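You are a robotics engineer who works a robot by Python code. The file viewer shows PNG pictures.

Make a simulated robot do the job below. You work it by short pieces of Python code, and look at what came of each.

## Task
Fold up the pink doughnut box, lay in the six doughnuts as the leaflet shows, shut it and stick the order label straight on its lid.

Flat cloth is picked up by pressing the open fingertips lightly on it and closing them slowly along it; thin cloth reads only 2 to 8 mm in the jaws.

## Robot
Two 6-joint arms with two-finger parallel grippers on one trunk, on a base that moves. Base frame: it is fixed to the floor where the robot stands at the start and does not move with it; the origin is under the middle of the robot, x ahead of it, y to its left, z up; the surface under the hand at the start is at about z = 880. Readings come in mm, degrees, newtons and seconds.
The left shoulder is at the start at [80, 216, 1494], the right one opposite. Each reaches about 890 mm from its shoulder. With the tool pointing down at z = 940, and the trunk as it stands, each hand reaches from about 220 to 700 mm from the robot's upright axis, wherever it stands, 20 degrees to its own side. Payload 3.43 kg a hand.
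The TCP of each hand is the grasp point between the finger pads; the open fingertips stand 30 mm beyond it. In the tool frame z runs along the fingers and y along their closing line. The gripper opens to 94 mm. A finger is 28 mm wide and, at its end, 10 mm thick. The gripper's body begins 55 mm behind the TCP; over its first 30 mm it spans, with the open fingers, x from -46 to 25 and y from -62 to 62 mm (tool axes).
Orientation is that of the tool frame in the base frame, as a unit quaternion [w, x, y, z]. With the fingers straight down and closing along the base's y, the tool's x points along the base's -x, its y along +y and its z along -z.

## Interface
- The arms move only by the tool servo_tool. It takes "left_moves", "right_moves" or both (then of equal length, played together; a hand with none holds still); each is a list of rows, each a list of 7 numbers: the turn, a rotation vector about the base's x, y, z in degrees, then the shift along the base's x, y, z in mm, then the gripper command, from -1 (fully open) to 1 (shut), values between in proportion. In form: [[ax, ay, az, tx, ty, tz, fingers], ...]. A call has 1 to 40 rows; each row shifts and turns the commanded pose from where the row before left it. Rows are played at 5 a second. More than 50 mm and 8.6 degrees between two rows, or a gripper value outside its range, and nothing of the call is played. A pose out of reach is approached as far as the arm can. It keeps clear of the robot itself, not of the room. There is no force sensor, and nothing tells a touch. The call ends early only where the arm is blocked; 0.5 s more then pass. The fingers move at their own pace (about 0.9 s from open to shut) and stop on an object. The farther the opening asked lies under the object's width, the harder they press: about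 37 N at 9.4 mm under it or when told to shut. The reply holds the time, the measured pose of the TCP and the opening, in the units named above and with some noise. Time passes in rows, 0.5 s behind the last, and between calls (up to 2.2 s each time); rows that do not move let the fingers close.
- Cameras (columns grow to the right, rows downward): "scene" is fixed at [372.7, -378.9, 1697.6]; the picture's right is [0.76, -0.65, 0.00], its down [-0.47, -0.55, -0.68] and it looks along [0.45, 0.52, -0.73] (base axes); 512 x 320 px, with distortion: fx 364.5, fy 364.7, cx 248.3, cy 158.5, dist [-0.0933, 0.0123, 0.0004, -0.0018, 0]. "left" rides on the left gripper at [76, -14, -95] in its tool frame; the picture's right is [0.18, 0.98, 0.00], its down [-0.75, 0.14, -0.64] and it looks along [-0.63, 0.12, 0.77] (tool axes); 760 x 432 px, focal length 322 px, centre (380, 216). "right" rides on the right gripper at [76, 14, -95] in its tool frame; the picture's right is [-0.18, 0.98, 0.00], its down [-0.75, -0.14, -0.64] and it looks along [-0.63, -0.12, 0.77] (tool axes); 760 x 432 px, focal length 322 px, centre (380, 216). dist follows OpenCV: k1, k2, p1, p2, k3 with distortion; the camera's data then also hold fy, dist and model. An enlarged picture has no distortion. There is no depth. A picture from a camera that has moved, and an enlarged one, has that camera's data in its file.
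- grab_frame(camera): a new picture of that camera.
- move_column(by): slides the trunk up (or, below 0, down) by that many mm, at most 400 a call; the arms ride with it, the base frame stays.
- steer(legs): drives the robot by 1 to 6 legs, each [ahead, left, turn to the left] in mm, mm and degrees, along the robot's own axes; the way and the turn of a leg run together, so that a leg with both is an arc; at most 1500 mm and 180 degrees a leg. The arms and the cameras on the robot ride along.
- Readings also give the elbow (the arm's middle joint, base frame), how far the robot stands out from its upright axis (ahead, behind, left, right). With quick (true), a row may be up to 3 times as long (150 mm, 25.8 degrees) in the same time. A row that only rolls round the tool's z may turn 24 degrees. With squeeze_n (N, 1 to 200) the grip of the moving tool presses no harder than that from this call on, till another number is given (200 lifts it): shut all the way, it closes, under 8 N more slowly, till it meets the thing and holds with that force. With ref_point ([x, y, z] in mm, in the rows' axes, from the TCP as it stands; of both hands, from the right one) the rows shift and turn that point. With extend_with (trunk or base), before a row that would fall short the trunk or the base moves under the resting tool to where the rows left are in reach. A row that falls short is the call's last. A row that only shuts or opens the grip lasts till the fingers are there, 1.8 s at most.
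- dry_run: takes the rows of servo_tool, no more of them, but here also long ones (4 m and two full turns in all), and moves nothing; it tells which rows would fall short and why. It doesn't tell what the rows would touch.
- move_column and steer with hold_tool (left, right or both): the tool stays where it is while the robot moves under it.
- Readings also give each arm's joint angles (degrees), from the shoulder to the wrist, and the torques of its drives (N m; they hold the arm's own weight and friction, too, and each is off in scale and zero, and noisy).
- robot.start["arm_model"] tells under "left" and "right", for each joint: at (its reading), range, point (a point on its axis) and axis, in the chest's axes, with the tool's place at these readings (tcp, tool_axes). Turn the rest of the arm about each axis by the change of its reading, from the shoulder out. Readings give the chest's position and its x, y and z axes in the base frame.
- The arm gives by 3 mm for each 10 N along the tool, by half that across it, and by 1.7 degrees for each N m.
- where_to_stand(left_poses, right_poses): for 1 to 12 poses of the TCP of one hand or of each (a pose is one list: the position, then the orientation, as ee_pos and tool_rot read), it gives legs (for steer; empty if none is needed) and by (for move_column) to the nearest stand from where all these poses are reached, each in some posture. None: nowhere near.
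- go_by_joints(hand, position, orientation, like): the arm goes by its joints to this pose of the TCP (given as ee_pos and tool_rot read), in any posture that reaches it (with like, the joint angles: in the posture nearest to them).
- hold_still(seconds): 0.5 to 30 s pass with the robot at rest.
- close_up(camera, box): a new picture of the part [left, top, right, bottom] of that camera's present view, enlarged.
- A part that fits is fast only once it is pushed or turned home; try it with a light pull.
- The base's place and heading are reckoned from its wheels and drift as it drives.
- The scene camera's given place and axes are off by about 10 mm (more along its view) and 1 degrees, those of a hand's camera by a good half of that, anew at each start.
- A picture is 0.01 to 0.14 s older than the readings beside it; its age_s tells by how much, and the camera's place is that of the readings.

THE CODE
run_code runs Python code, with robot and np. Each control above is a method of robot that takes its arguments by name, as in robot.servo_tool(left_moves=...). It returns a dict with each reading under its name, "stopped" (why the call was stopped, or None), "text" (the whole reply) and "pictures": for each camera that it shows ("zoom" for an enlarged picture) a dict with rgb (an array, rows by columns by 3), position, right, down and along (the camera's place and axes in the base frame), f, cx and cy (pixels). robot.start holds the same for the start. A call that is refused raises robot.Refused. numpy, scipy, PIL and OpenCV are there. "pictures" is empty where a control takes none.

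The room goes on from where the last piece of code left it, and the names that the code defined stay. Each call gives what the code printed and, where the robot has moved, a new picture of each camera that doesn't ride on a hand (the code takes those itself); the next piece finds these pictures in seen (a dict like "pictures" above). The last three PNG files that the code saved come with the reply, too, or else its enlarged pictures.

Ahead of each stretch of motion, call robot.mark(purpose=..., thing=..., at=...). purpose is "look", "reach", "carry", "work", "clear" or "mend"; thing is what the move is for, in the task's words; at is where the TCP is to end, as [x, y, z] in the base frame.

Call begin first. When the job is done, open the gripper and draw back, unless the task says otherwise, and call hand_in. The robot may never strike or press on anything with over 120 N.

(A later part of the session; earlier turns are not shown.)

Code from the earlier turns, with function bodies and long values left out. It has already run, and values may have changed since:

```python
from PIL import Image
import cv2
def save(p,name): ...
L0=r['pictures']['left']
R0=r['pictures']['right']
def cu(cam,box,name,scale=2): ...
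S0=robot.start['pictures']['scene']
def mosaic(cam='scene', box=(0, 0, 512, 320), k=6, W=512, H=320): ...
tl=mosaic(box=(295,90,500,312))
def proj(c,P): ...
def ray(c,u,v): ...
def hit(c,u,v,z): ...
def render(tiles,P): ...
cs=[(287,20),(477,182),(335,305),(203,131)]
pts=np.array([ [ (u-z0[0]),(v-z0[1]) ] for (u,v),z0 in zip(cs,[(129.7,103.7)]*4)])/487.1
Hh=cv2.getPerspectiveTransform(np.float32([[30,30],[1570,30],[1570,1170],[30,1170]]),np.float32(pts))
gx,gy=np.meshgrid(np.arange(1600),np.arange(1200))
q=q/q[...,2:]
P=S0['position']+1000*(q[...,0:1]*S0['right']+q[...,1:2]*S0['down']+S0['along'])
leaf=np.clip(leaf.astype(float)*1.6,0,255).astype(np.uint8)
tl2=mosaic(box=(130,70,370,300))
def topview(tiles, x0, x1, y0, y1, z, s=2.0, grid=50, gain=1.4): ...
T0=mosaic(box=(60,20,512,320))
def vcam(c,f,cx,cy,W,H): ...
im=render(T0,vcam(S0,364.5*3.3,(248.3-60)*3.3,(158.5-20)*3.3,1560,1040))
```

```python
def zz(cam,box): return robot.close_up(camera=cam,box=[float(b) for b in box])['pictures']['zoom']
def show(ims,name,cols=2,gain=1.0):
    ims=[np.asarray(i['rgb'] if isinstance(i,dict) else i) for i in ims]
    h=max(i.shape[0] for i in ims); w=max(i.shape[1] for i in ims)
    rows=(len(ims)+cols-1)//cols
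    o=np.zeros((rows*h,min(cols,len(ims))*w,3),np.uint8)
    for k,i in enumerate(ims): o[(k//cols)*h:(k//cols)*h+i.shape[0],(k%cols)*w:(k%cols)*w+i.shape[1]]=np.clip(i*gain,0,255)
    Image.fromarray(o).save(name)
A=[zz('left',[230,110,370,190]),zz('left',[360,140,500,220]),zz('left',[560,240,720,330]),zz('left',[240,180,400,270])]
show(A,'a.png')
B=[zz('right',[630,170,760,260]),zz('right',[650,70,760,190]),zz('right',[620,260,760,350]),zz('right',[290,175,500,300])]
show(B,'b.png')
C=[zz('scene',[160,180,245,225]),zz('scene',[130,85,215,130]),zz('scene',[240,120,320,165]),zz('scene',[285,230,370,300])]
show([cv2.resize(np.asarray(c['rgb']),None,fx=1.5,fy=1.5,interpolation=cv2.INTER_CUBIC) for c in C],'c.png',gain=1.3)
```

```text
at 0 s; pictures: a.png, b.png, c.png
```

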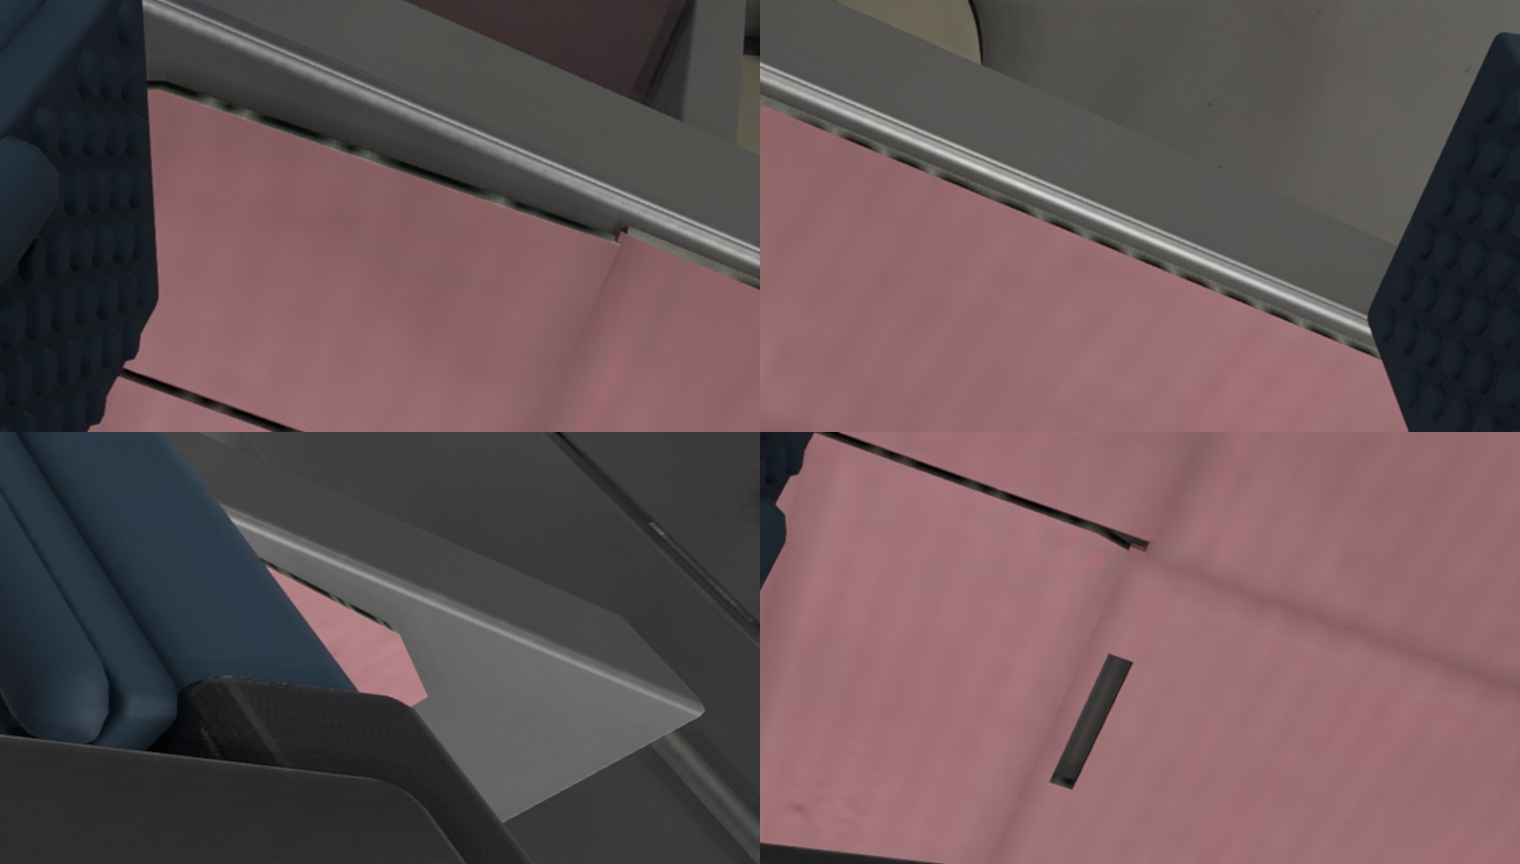

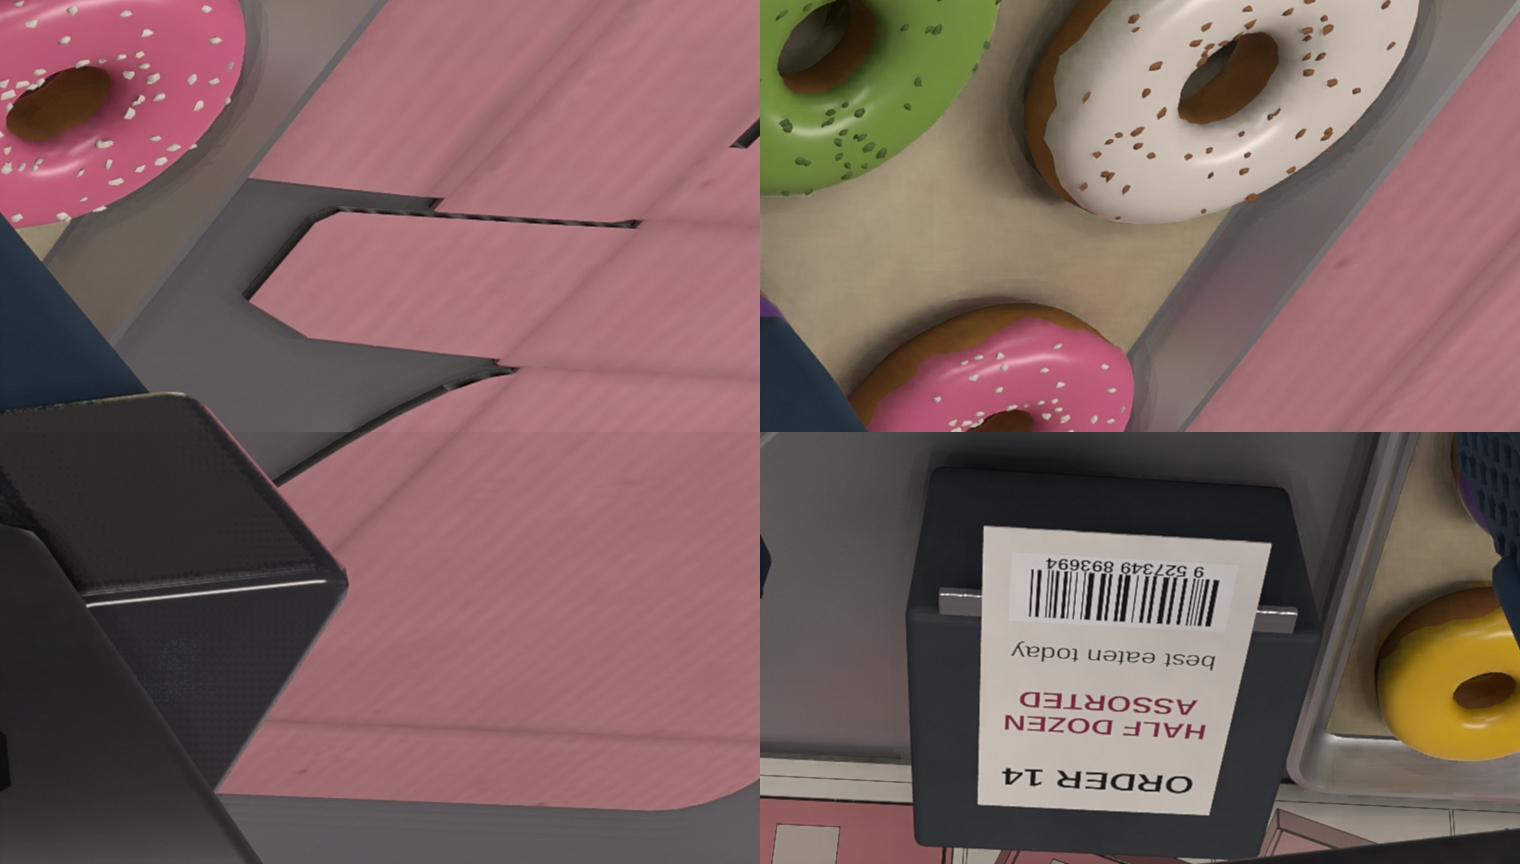

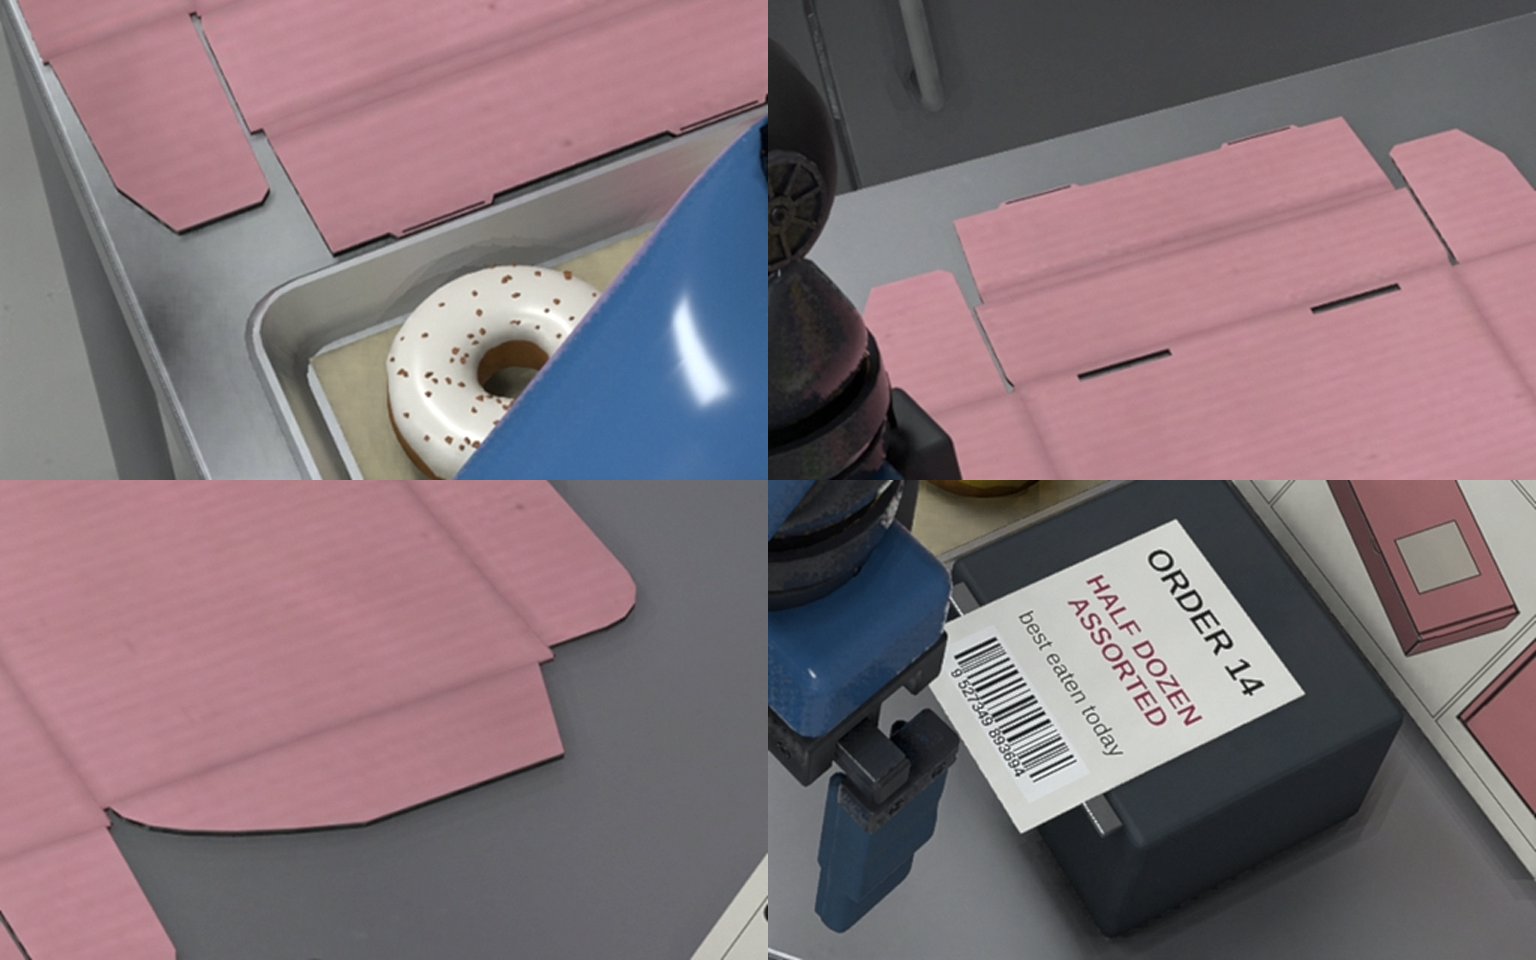

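```python
def mosaic2(cam,box,k=3):
    W,H=(512,320) if cam=='scene' else (760,432)
    bw=W/k; bh=H/k
    nx=max(1,int(np.ceil((box[2]-box[0]-bw)/(bw*0.85)))+1); ny=max(1,int(np.ceil((box[3]-box[1]-bh)/(bh*0.85)))+1)
    xs=np.linspace(box[0],max(box[0],box[2]-bw),nx); ys=np.linspace(box[1],max(box[1],box[3]-bh),ny)
    return [zz(cam,[min(x,W-bw),min(y,H-bh),min(x,W-bw)+bw,min(y,H-bh)+bh]) for y in ys for x in xs]
TL0=mosaic2('left',(0,0,760,340)); TR0=mosaic2('right',(250,0,760,380),k=4)
a=topview(TL0,580,800,20,340,881.5,s=3,gain=1.2); b=topview(T0,580,800,20,340,881.5,s=3,gain=1.2)
show([a,b],'a.png',cols=1)
a=topview(TR0,740,1060,60,330,881.5,s=3,gain=1.2); b=topview(T0,740,1060,60,330,881.5,s=3,gain=1.2)
show([a,b],'b.png',cols=2)
show([topview(TR0,540,960,-300,180,905,s=2.5,gain=1.1)],'c.png')
```

```text
at 0 s; pictures: a.png, b.png, c.png
```

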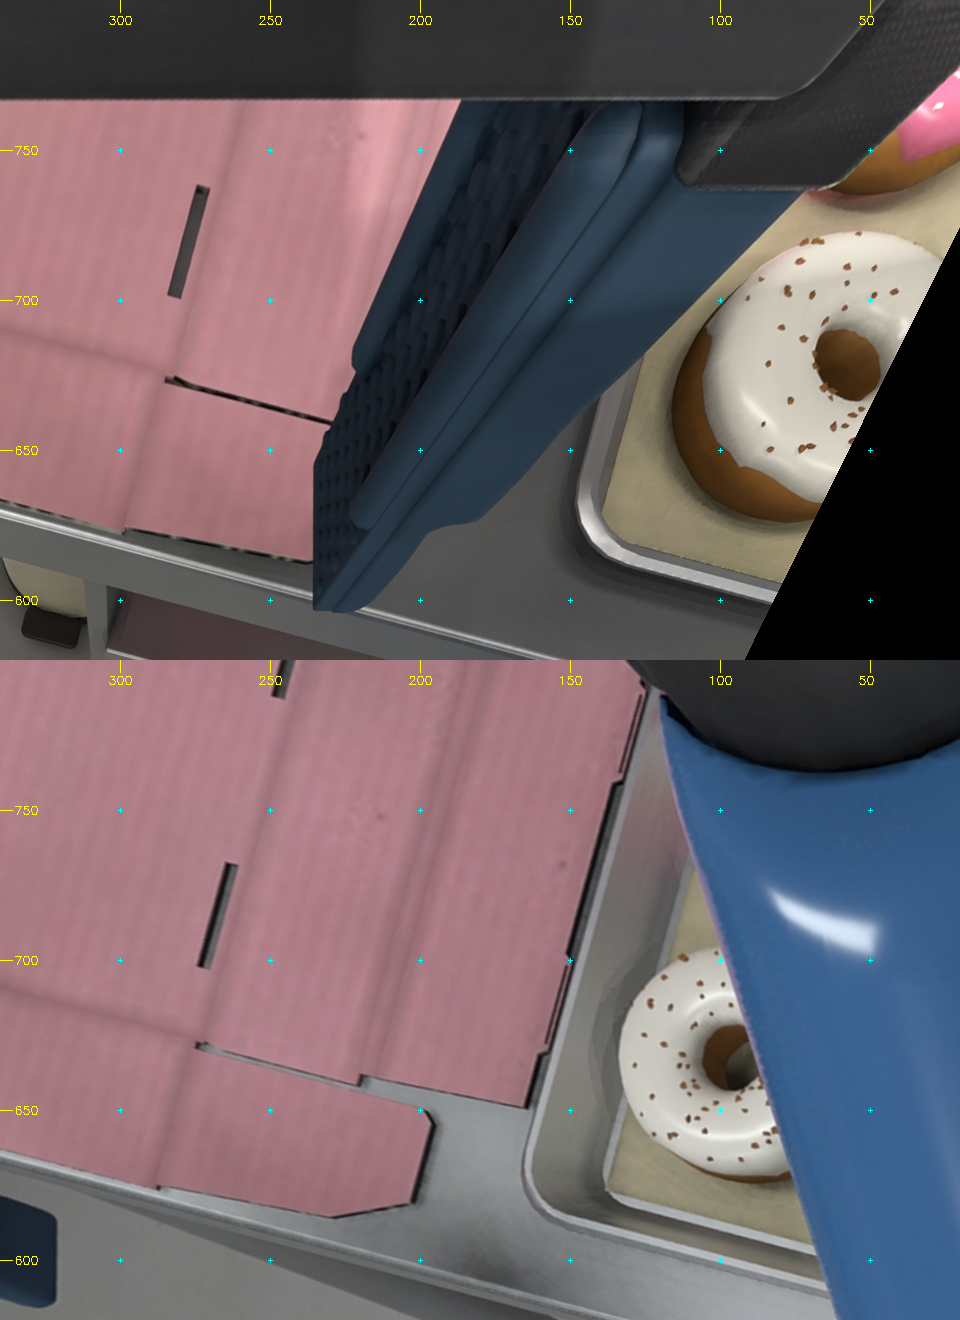

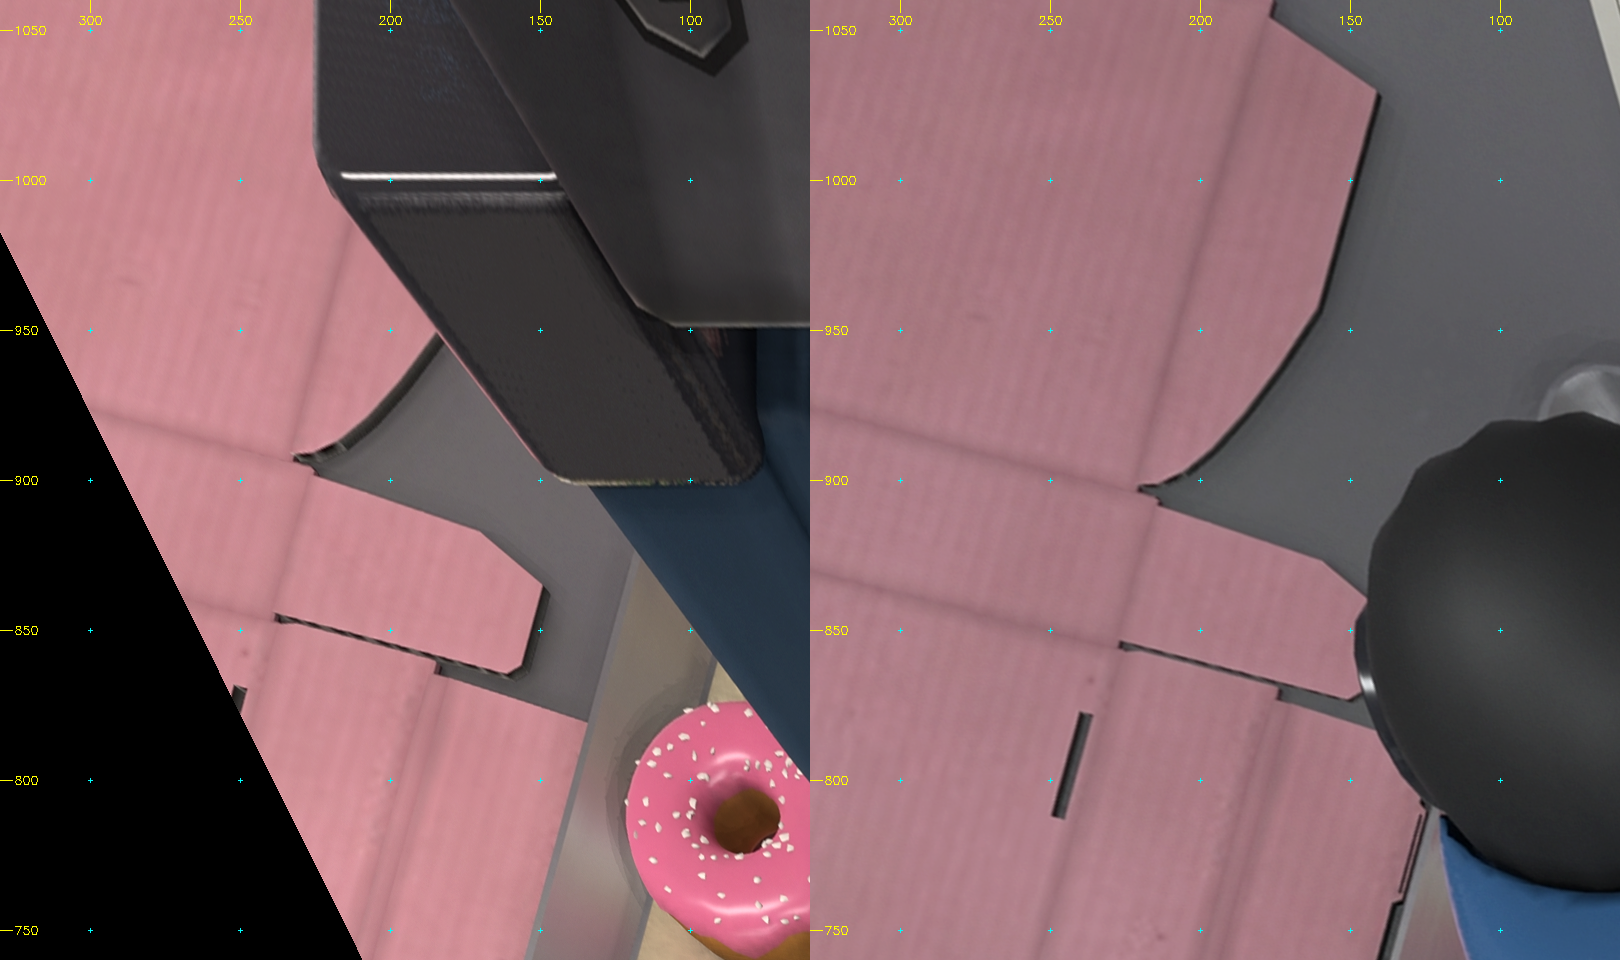

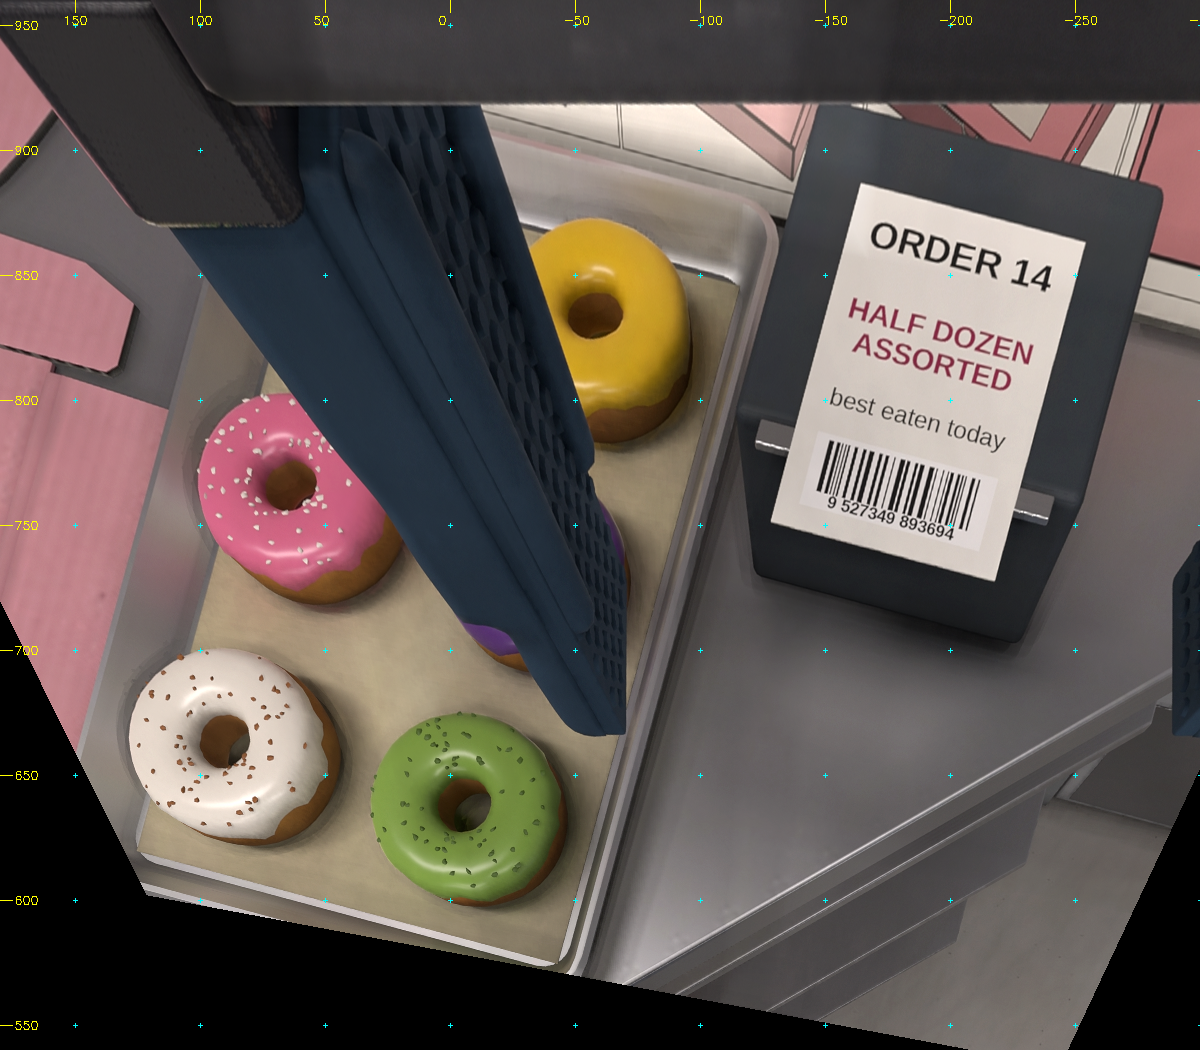

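```python
from scipy.spatial.transform import Rotation as Rot
from scipy.optimize import least_squares
th=np.radians(-14.85); Uv=np.array([np.cos(th),np.sin(th),0]); Vv=np.array([-np.sin(th),np.cos(th),0]); Zv=np.array([0,0,1.])
C0=np.array([799,388,880.])
def tb(P): d=np.asarray(P)-C0; return np.round([d@Uv,d@Vv,d[2]],0)
print('counter leg',tb(hit(S0,70.6,189.7,0)),'table leg',tb(hit(S0,176.7,235.8,0)))
print('counter top front edge',tb(hit(S0,60,50,900)),tb(hit(S0,220,20,900)))
print('left cam: leg foot',tb(hit(L0,476,78,0)),'cabinet front top',tb(hit(L0,362,98,780)),'cab bottom',tb(hit(L0,372,14,50)), 'bin',tb(hit(L0,385,112,10)))
print('table corner',tb(hit(L0,708,298,880)), 'edge',tb(hit(L0,400,156,880)))
print('robot now',tb([0,0,880]))
AM=robot.start['arm_model']
def fk(hand,q,full=False):
    m=AM[hand]; R=np.eye(3); t=np.zeros(3); pts=[]
    for i in range(7):
        a=np.array(m['axis'][i],float); p=np.array(m['point'][i],float)
        pts.append(R@p+t)
        if np.linalg.norm(a)<.5: continue
        Ri=Rot.from_rotvec(a/np.linalg.norm(a)*np.radians(q[i]-m['at'][i])).as_matrix()
        t=R@(p-Ri@p)+t; R=R@Ri
    P=R@np.array(m['tcp'])+t; A=R@np.array(m['tool_axes']).T
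    return (P,A,pts) if full else (P,A)
for h in ('left','right'):
    P,A,pts=fk(h,AM[h]['at'],True); print(h,np.linalg.norm(pts[3]-pts[1]),np.linalg.norm(pts[5]-pts[3]),np.linalg.norm(P-pts[5]))
show([L0,R0],'a.png',cols=1,gain=1.5)
show([zz('scene',[80,100,165,185]),zz('scene',[100,120,160,165]),zz('scene',[250,225,335,310]),zz('scene',[170,220,280,320])],'b.png',gain=1.6)
```

```text
counter leg [-601.  820. -880.] table leg [-116.  242. -880.]
counter top front edge [-348.  766.   20.] [382. 701.  20.]
left cam: leg foot [-103.  266. -880.] cabinet front top [-155. -125. -100.] cab bottom [-126. -116. -830.] bin [ 123.   46. -870.]
table corner [-151.  297.    0.] edge [-162.  -93.    0.]
robot now [-673. -580.    0.]
left 364.3052566186768 319.704754421951 205.00002439024246
right 364.28535518189585 319.7658674718113 204.99999999999997
at 0 s; pictures: a.png, b.png
```

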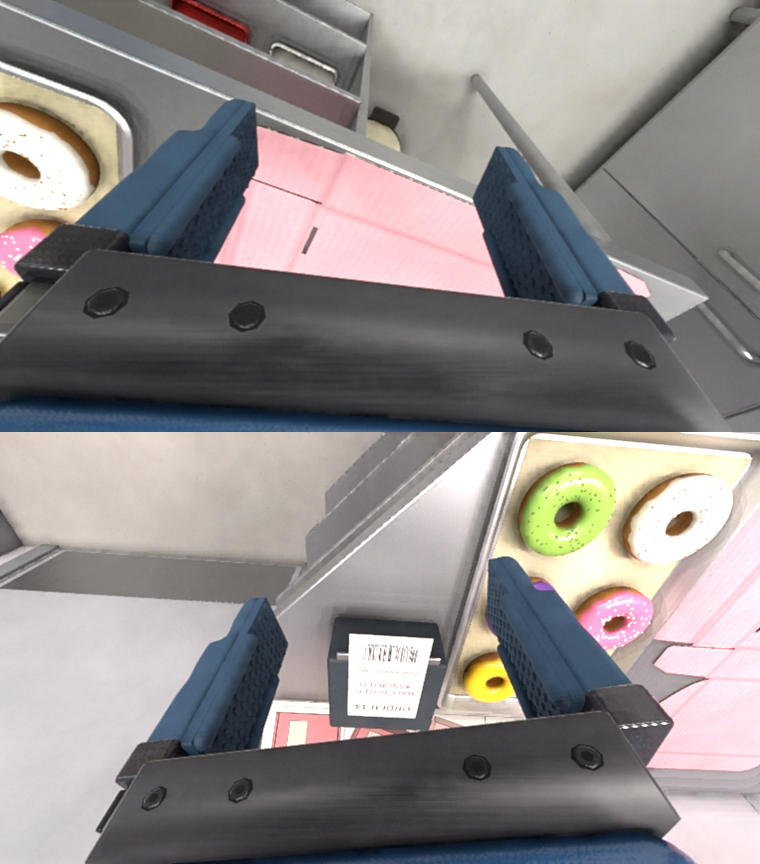

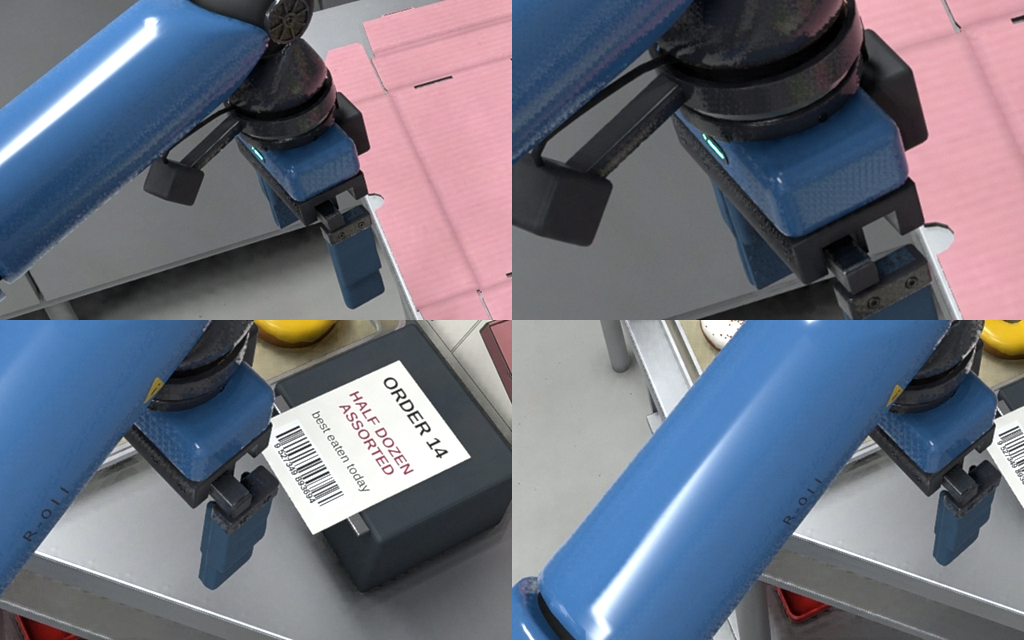

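```python
goal=C0-520*Uv-10*Vv; d=goal[:2]-np.array([-2,-2.3]); t=np.radians(-14.85)
v=Rot.from_rotvec([0,0,-t/2]).apply([d[0],d[1],0])[:2]/(np.sin(t/2)/(t/2))
print(goal,v)
endR=goal+600*Uv-156*Vv; endR[2]=1092
robot.mark(purpose='reach',thing='pink doughnut box',at=[float(x) for x in endR])
r=robot.steer(legs=[[float(v[0]),float(v[1]),-14.85]])
print(r['text']); ST=r
```

```text
[293.80505322 511.60447301 880.        ] [227.5500656  549.35803585]
t: 3.6
left_ee_pos: [930.9, 678.0, 1000.5]
left_tool_rot: [0.0, 0.123, 0.992, 0.001]
left_gripper_width: 94.1
left_joint angles: [11.4, 25.4, 0.0, 75.3, 0.0, -100.7, -11.4]
left_joint torques: [-1.03, 18.59, 0.88, 8.56, -0.05, 0.15, -0.08]
left_elbow: [612.9, 694.4, 1180.8]
right_ee_pos: [834.4, 214.1, 1091.8]
right_tool_rot: [0.0, 0.124, 0.992, 0.001]
right_gripper_width: 94.3
right_joint angles: [-6.3, 30.6, 0.0, 83.6, 0.0, -114.2, 6.3]
right_joint torques: [1.55, 12.77, 1.44, 9.09, 0.29, 0.11, 0.14]
right_elbow: [534.4, 256.7, 1201.2]
trunk travel left (down, up): [-826.0, 14.0]
robot x, y, heading: [296.6, 514.0, -14.0]
stands out: [643.0, 351.0, 376.0, 364.0]
chest position: [293.1, 512.6, 1493.4]
chest axes: [[0.9697, -0.2444, 0.0006], [0.2444, 0.9697, 0.0018], [-0.001, -0.0016, 1.0]]
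at 4 s; pictures: scene
```

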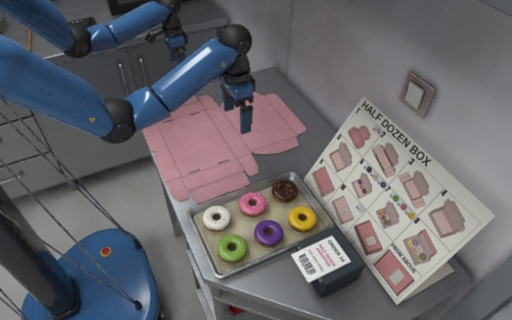

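```python
T1=mosaic2('scene',(130,70,380,305),k=6)
r=robot.grab_frame(camera='left'); L1=r['pictures']['left']; print(r['text'])
r=robot.grab_frame(camera='right'); R1=r['pictures']['right']
TR1=mosaic2('right',(0,0,760,380),k=3); TL1=mosaic2('left',(0,0,500,330),k=3)
show([L1,R1],'a.png',cols=1,gain=1.2)
def boxview(tiles,u0,u1,v0,v1,z=1.5,s=2.0,grid=50,gain=1.3,fr=None):
    O,Ua,Va=fr if fr is not None else (C0,Uv,Vv)
    us=u1-(np.arange(int((u1-u0)*s))+.5)/s; vs=v1-(np.arange(int((v1-v0)*s))+.5)/s
    V,U=np.meshgrid(vs,us); P=O+U[...,None]*Ua+V[...,None]*Va+z*Zv
    im=render(tiles,P); im=np.clip(im.astype(float)*gain,0,255).astype(np.uint8).copy()
    if grid:
        for x in np.arange(np.ceil(u0/grid)*grid,u1,grid):
            r=int((u1-x)*s); cv2.putText(im,str(int(x)),(2,r+4),0,0.4,(255,255,0),1)
            for y in np.arange(np.ceil(v0/grid)*grid,v1,grid):
                cv2.drawMarker(im,(int((v1-y)*s),r),(0,255,255),cv2.MARKER_CROSS,5,1)
        for y in np.arange(np.ceil(v0/grid)*grid,v1,grid):
            c=int((v1-y)*s); cv2.putText(im,str(int(y)),(c-12,12),0,0.4,(255,255,0),1)
    return im
Image.fromarray(boxview(T1,-170,380,-290,290,s=2.5)).save('b.png')
```

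```text
taken
at 4 s; pictures: a.png, b.png
```

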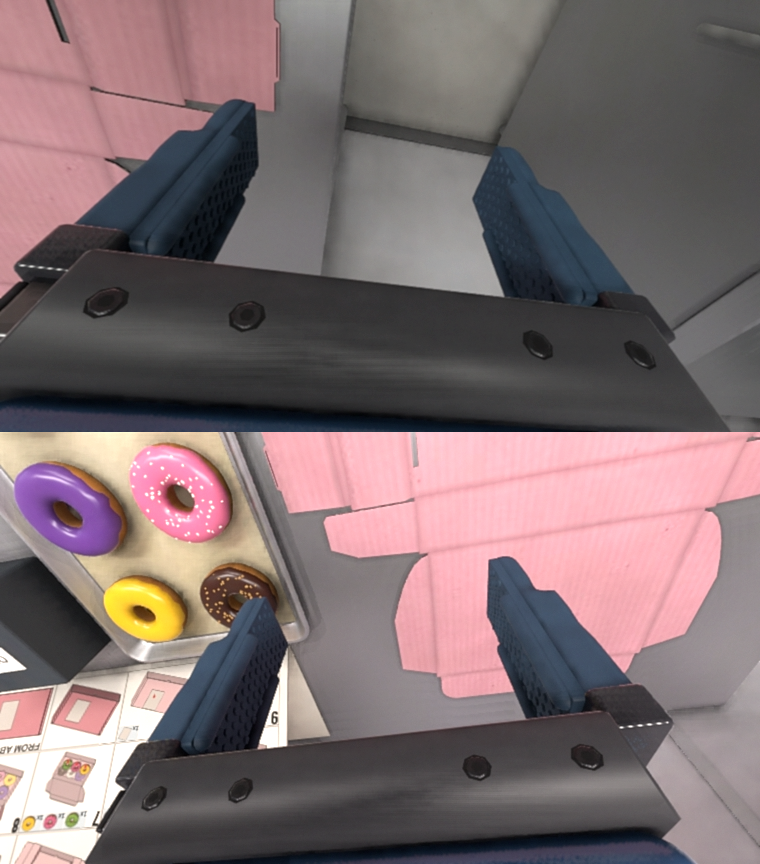

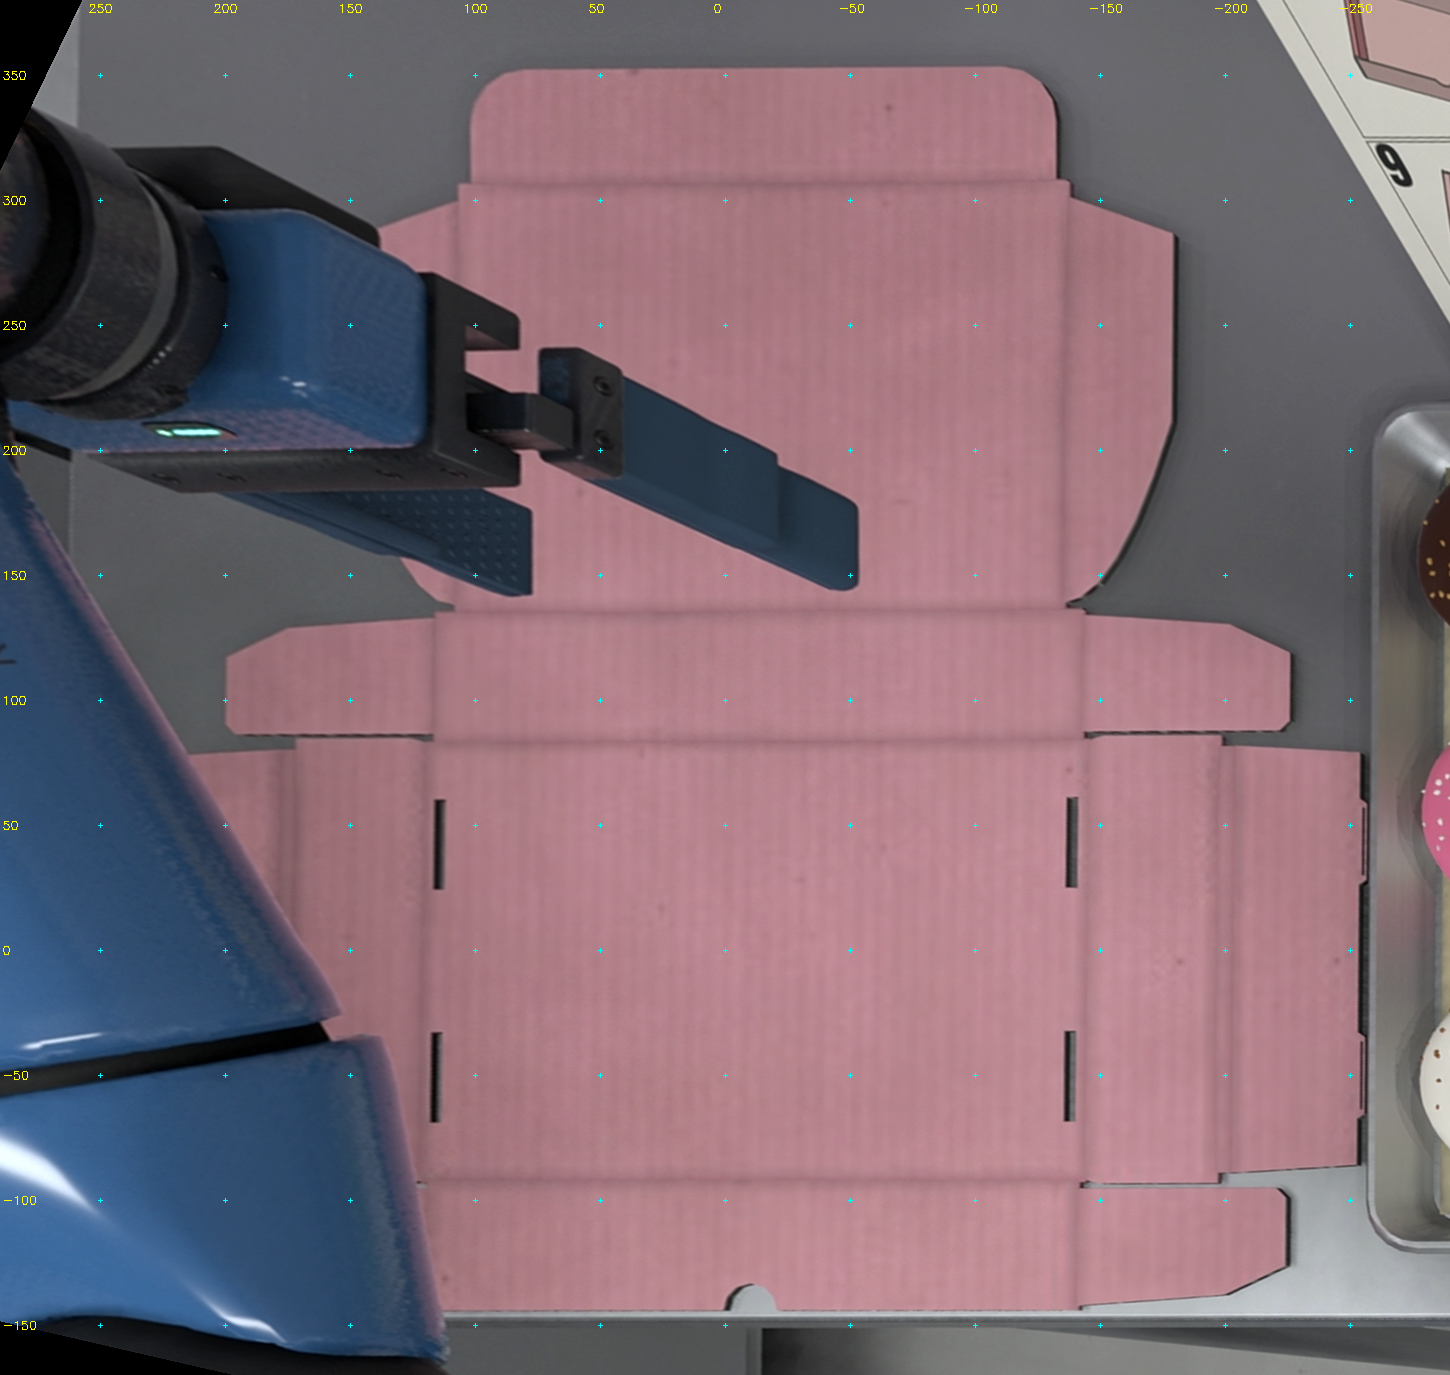

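```python
from scipy.spatial.transform import Slerp
def qR(q): return Rot.from_quat([q[1],q[2],q[3],q[0]]).as_matrix()
def Rq(R): q=Rot.from_matrix(R).as_quat(); return [float(q[3]),float(q[0]),float(q[1]),float(q[2])]
class G: pass
g=G(); g.O=C0.copy(); g.B=np.stack([Uv,Vv,Zv],1)   # work frame
def setframe(O,deg):
    g.O=np.array(O,float); g.B=Rot.from_euler('z',deg,degrees=True).as_matrix(); g.deg=deg
setframe(C0,-14.85)
def W(p): return g.O+g.B@np.asarray(p,float)
def Bx(P): return (np.asarray(P,float)-g.O)@g.B
RD=np.diag([-1.,1,-1])
def rx(a): return Rot.from_euler('x',a,degrees=True).as_matrix()
def ry(a): return Rot.from_euler('y',a,degrees=True).as_matrix()
def rz(a): return Rot.from_euler('z',a,degrees=True).as_matrix()
def ori(yaw=0,fwd=0,left=0):
    # fwd: fingers point ahead by so much; left: fingers point to the left by so much (work frame)
    return rx(left)@ry(-fwd)@rz(yaw)@RD
def pose(p,R,at=(0,0,0)):
    # work-frame pose of the TCP so that tool point 'at' is at p
    return (np.asarray(p,float)-R@np.asarray(at,float),R)
def meas(h,r=None):
    r=r or g.r; return (Bx(r[h+'_ee_pos']),g.B.T@qR(r[h+'_tool_rot']))
g.r=ST
g.cmd={h:(np.array(ST[h+'_ee_pos'],float),qR(ST[h+'_tool_rot'])) for h in('left','right')}
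g.w={'left':94.,'right':94.}
def cmd(h): P,R=g.cmd[h]; return (Bx(P),g.B.T@R)
def w2g(w): return float(np.clip(1-2*w/94.,-1,1))
def ik(h,ps,q0=None,dz=0):
    r=g.r; Cc=np.array(r['chest position'],float)+[0,0,dz]; A=np.array(r['chest axes'],float).T
    P=(W(ps[0])-Cc)@A; R=A.T@g.B@ps[1]
    q0=np.array(r[h+'_joint angles'] if q0 is None else q0,float); idx=[0,1,3,4,5,6]
    def f(x):
        q=q0.copy(); q[idx]=x; p,a=fk(h,q); return np.r_[p-P,Rot.from_matrix(a@R.T).as_rotvec()*300,(x-q0[idx])*0.003]
    rg=np.array(AM[h]['range'])[idx]
    s=least_squares(f,np.clip(q0[idx],rg[:,0]+.01,rg[:,1]-.01),bounds=(rg[:,0],rg[:,1])); q=q0.copy(); q[idx]=s.x
    return q,np.linalg.norm(s.fun[:6])
def spline_path(start,wps,speed,rspeed,smooth):
    # wps: list of (pose,width); returns dense samples with times
    Ps=[start[0][0]]+[w[0][0] for w in wps]; Rs=[start[0][1]]+[w[0][1] for w in wps]; Ws=[start[1]]+[w[1] for w in wps]
    ts=[0.]
    for i in range(1,len(Ps)):
        sp=wps[i-1][2] if len(wps[i-1])>2 and wps[i-1][2] else speed
        a=np.degrees(Rot.from_matrix(Rs[i]@Rs[i-1].T).magnitude())
        ts.append(ts[-1]+max(np.linalg.norm(Ps[i]-Ps[i-1])/sp,a/rspeed,abs(Ws[i]-Ws[i-1])/20.,1e-3))
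    return np.array(ts),np.array(Ps),Rot.from_matrix(np.array(Rs)),np.array(Ws)
def plan(left=None,right=None,speed=30,rspeed=7.5):
    tr={}
    for h,wp in(('left',left),('right',right)):
        if wp:
            wp2=[]; wl=g.w[h]
            for w in wp:
                if not isinstance(w[0],tuple): w=(w,None)
                wl=wl if w[1] is None else w[1]; wp2.append((w[0],wl)+tuple(w[2:]))
            tr[h]=spline_path((cmd(h),g.w[h]),wp2,speed,rspeed,True)
    n=int(np.ceil(max(t[0][-1] for t in tr.values())-1e-6)); n=max(n,1); out={}
    for h,(ts,Ps,Rs,Ws) in tr.items():
        tt=np.clip(np.linspace(0,ts[-1],n+1),0,ts[-1])
        P=np.stack([np.interp(tt,ts,Ps[:,k]) for k in range(3)],1); R=Slerp(ts,Rs)(tt).as_matrix(); w=np.interp(tt,ts,Ws)
        out[h]=[((P[i],R[i]),w[i]) for i in range(1,n+1)]
    return out
def torows(h,seq):
    P,R=cmd(h); rows=[]
    for (p,r_),w in seq:
        rv=g.B@Rot.from_matrix(r_@R.T).as_rotvec(degrees=True); d=g.B@(p-P)
        rows.append([float(x) for x in (*rv,*d,w2g(w))]); P,R=p,r_
    return rows
def status(hs=('left','right')):
    for h in hs:
        m=meas(h); c=cmd(h); e=Rot.from_matrix(m[1]@c[1].T).as_rotvec(degrees=True)
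        print(h,'tcp',np.round(m[0],1),'err',np.round(m[0]-c[0],1),'rot err',np.round(e,1),'w',g.r[h+'_gripper_width'],'q',np.round(g.r[h+'_joint angles']).astype(int).tolist())
def play(pl,**kw):
    n=len(next(iter(pl.values())))
    for i in range(0,n,40):
        part={h:s[i:i+40] for h,s in pl.items()}
        r=robot.servo_tool(**{h+'_moves':torows(h,s) for h,s in part.items()},**kw); g.r=r
        for h,s in part.items(): g.cmd[h]=(W(s[-1][0][0]),g.B@s[-1][0][1]); g.w[h]=s[-1][1]
        if r['stopped']:
            print('STOPPED',r['stopped']); print(r['text'])
            for h in part: g.cmd[h]=(np.array(r[h+'_ee_pos'],float),qR(r[h+'_tool_rot']))
            status(); raise RuntimeError('stopped')
    return r
def dry(pl):
    r=robot.dry_run(**{h+'_moves':torows(h,s[:40]) for h,s in pl.items()}); print(r['text'])
def chk(pl,dz=0):
    for h,s in pl.items():
        q=None; Q=[];E=[]
        for ps,w in s: q,e=ik(h,ps,q,dz); Q.append(q);E.append(e)
        Q=np.array(Q); print(h,len(s),'rows; max ik err %.1f'%max(E),'min',Q.min(0).round().astype(int),'max',Q.max(0).round().astype(int),'max step',np.abs(np.diff(Q,axis=0)).max().round() if len(Q)>1 else 0)
def go(left=None,right=None,speed=30,rspeed=7.5,**kw):
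    r=play(plan(left,right,speed,rspeed),**kw); status([h for h,x in(('left',left),('right',right)) if x]); return r
def mark(purpose,thing,p): robot.mark(purpose=purpose,thing=thing,at=[round(float(x),1) for x in W(p)])
def column(by,**kw):
    z0=g.r['chest position'][2]; r=robot.move_column(by=by,**kw); g.r=r
    for h in g.cmd: g.cmd[h]=(np.array(r[h+'_ee_pos'],float),qR(r[h+'_tool_rot']))
    print('column',r['chest position'][2]-z0,r['stopped'])
HL=pose([0,64,0],ori(0,25),(14,0,30)); WK=pose([-140,-95,0],ori(90),(0,47,30))
print(HL[0],WK[0])
for dz in (0,-80,-120,-160):
    print(dz,[ (np.round(q).astype(int).tolist(),round(e,1)) for q,e in (ik('left',HL,dz=dz),ik('right',WK,dz=dz),ik('right',pose([250,-168,0],ori(0,30),(14,-47,30)),dz=dz))])
status()
```

```text
[9.76116629e-03 6.40000000e+01 3.31058893e+01] [-93. -95.  30.]
0 [([-23, 5, 0, 85, -10, -67, 24], np.float64(0.0)), ([-20, 2, 0, 92, 0, -94, -70], np.float64(0.0)), ([-9, 49, 0, 12, -9, -31, 16], np.float64(30.9))]
-80 [([-23, 5, 0, 99, -9, -81, 22], np.float64(0.0)), ([-20, 3, 0, 105, 0, -108, -70], np.float64(0.0)), ([-9, 47, 0, 32, -7, -49, 13], np.float64(0.0))]
-120 [([-23, 6, 0, 105, -9, -88, 20], np.float64(0.0)), ([-20, 4, 0, 110, 0, -115, -70], np.float64(0.0)), ([-9, 43, 0, 45, -6, -59, 12], np.float64(0.0))]
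-160 [([-23, 8, 0, 110, -9, -95, 19], np.float64(0.0)), ([-20, 4, 0, 115, 0, -115, -70], np.float64(28.1)), ([-9, 43, 0, 54, -5, -67, 11], np.float64(0.0))]
left tcp [ 53.2 314.1 120.5] err [0. 0. 0.] rot err [0. 0. 0.] w 94.1 q [11, 25, 0, 75, 0, -101, -11]
right tcp [  78.8 -159.   211.8] err [0. 0. 0.] rot err [0. 0. 0.] w 94.3 q [-6, 31, 0, 84, 0, -114, 6]
at 4 s; pictures: none, as the robot has not moved
```

```python
def up(ps,dz,du=0,dv=0): return (ps[0]+np.array([du,dv,dz],float),ps[1])
mark('reach','pink doughnut box',up(WK,35)[0])
pl=plan(left=[(pose([20,170,110],ori(0,12)),94),(up(HL,35),94)],right=[(pose([-30,-120,125],ori(55)),94),(up(WK,35,-4),94)],speed=30)
chk(pl); n=len(pl['left']); k=int(n*0.6)
play({h:s[:k] for h,s in pl.items()}); status()
TL2=mosaic2('left',(0,0,760,340),k=3); TR2=mosaic2('right',(0,0,760,380),k=3); L2=robot.grab_frame(camera='left')['pictures']['left']; R2=robot.grab_frame(camera='right')['pictures']['right']; r2=g.r
T2=mosaic2('scene',(130,70,330,240),k=6)
play({h:s[k:] for h,s in pl.items()}); status()
TL3=mosaic2('left',(0,0,760,340),k=3); TR3=mosaic2('right',(0,0,760,380),k=3); L3=robot.grab_frame(camera='left')['pictures']['left']; R3=robot.grab_frame(camera='right')['pictures']['right']; r3=g.r
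T3=mosaic2('scene',(110,70,330,240),k=6)
show([L2,R2,L3,R3],'a.png')
```

```text
left 12 rows; max ik err 0.0 min [ -23    4    0   79   -9 -100   -9] max [  9  23   0  94   1 -73  23] max step 4.0
right 12 rows; max ik err 0.0 min [ -20    1    0   86    0 -114  -69] max [  -7   28    0   98    0 -100    0] max step 7.0
left tcp [ 18.4 168.6 109. ] err [-0.6  3.9  1.1] rot err [-0.1  0.1  0. ] w 94.1 q [-6, 10, 0, 94, -1, -92, 5]
right tcp [ -25.2 -120.   128.2] err [ 0.3  1.6 -0.4] rot err [-0.2 -0.3  0.3] w 94.3 q [-13, 12, 0, 97, 0, -108, -39]
left tcp [-2.  65.9 66.6] err [-2.   1.9 -1.5] rot err [-0.1  0.2 -0. ] w 94.1 q [-23, 4, 0, 92, -10, -73, 23]
right tcp [-96.1 -93.3  65.1] err [0.9 1.7 0.1] rot err [ 0.2 -0.5 -0.1] w 94.3 q [-20, 1, 0, 99, 0, -100, -70]
at 8 s; pictures: scene, a.png
```

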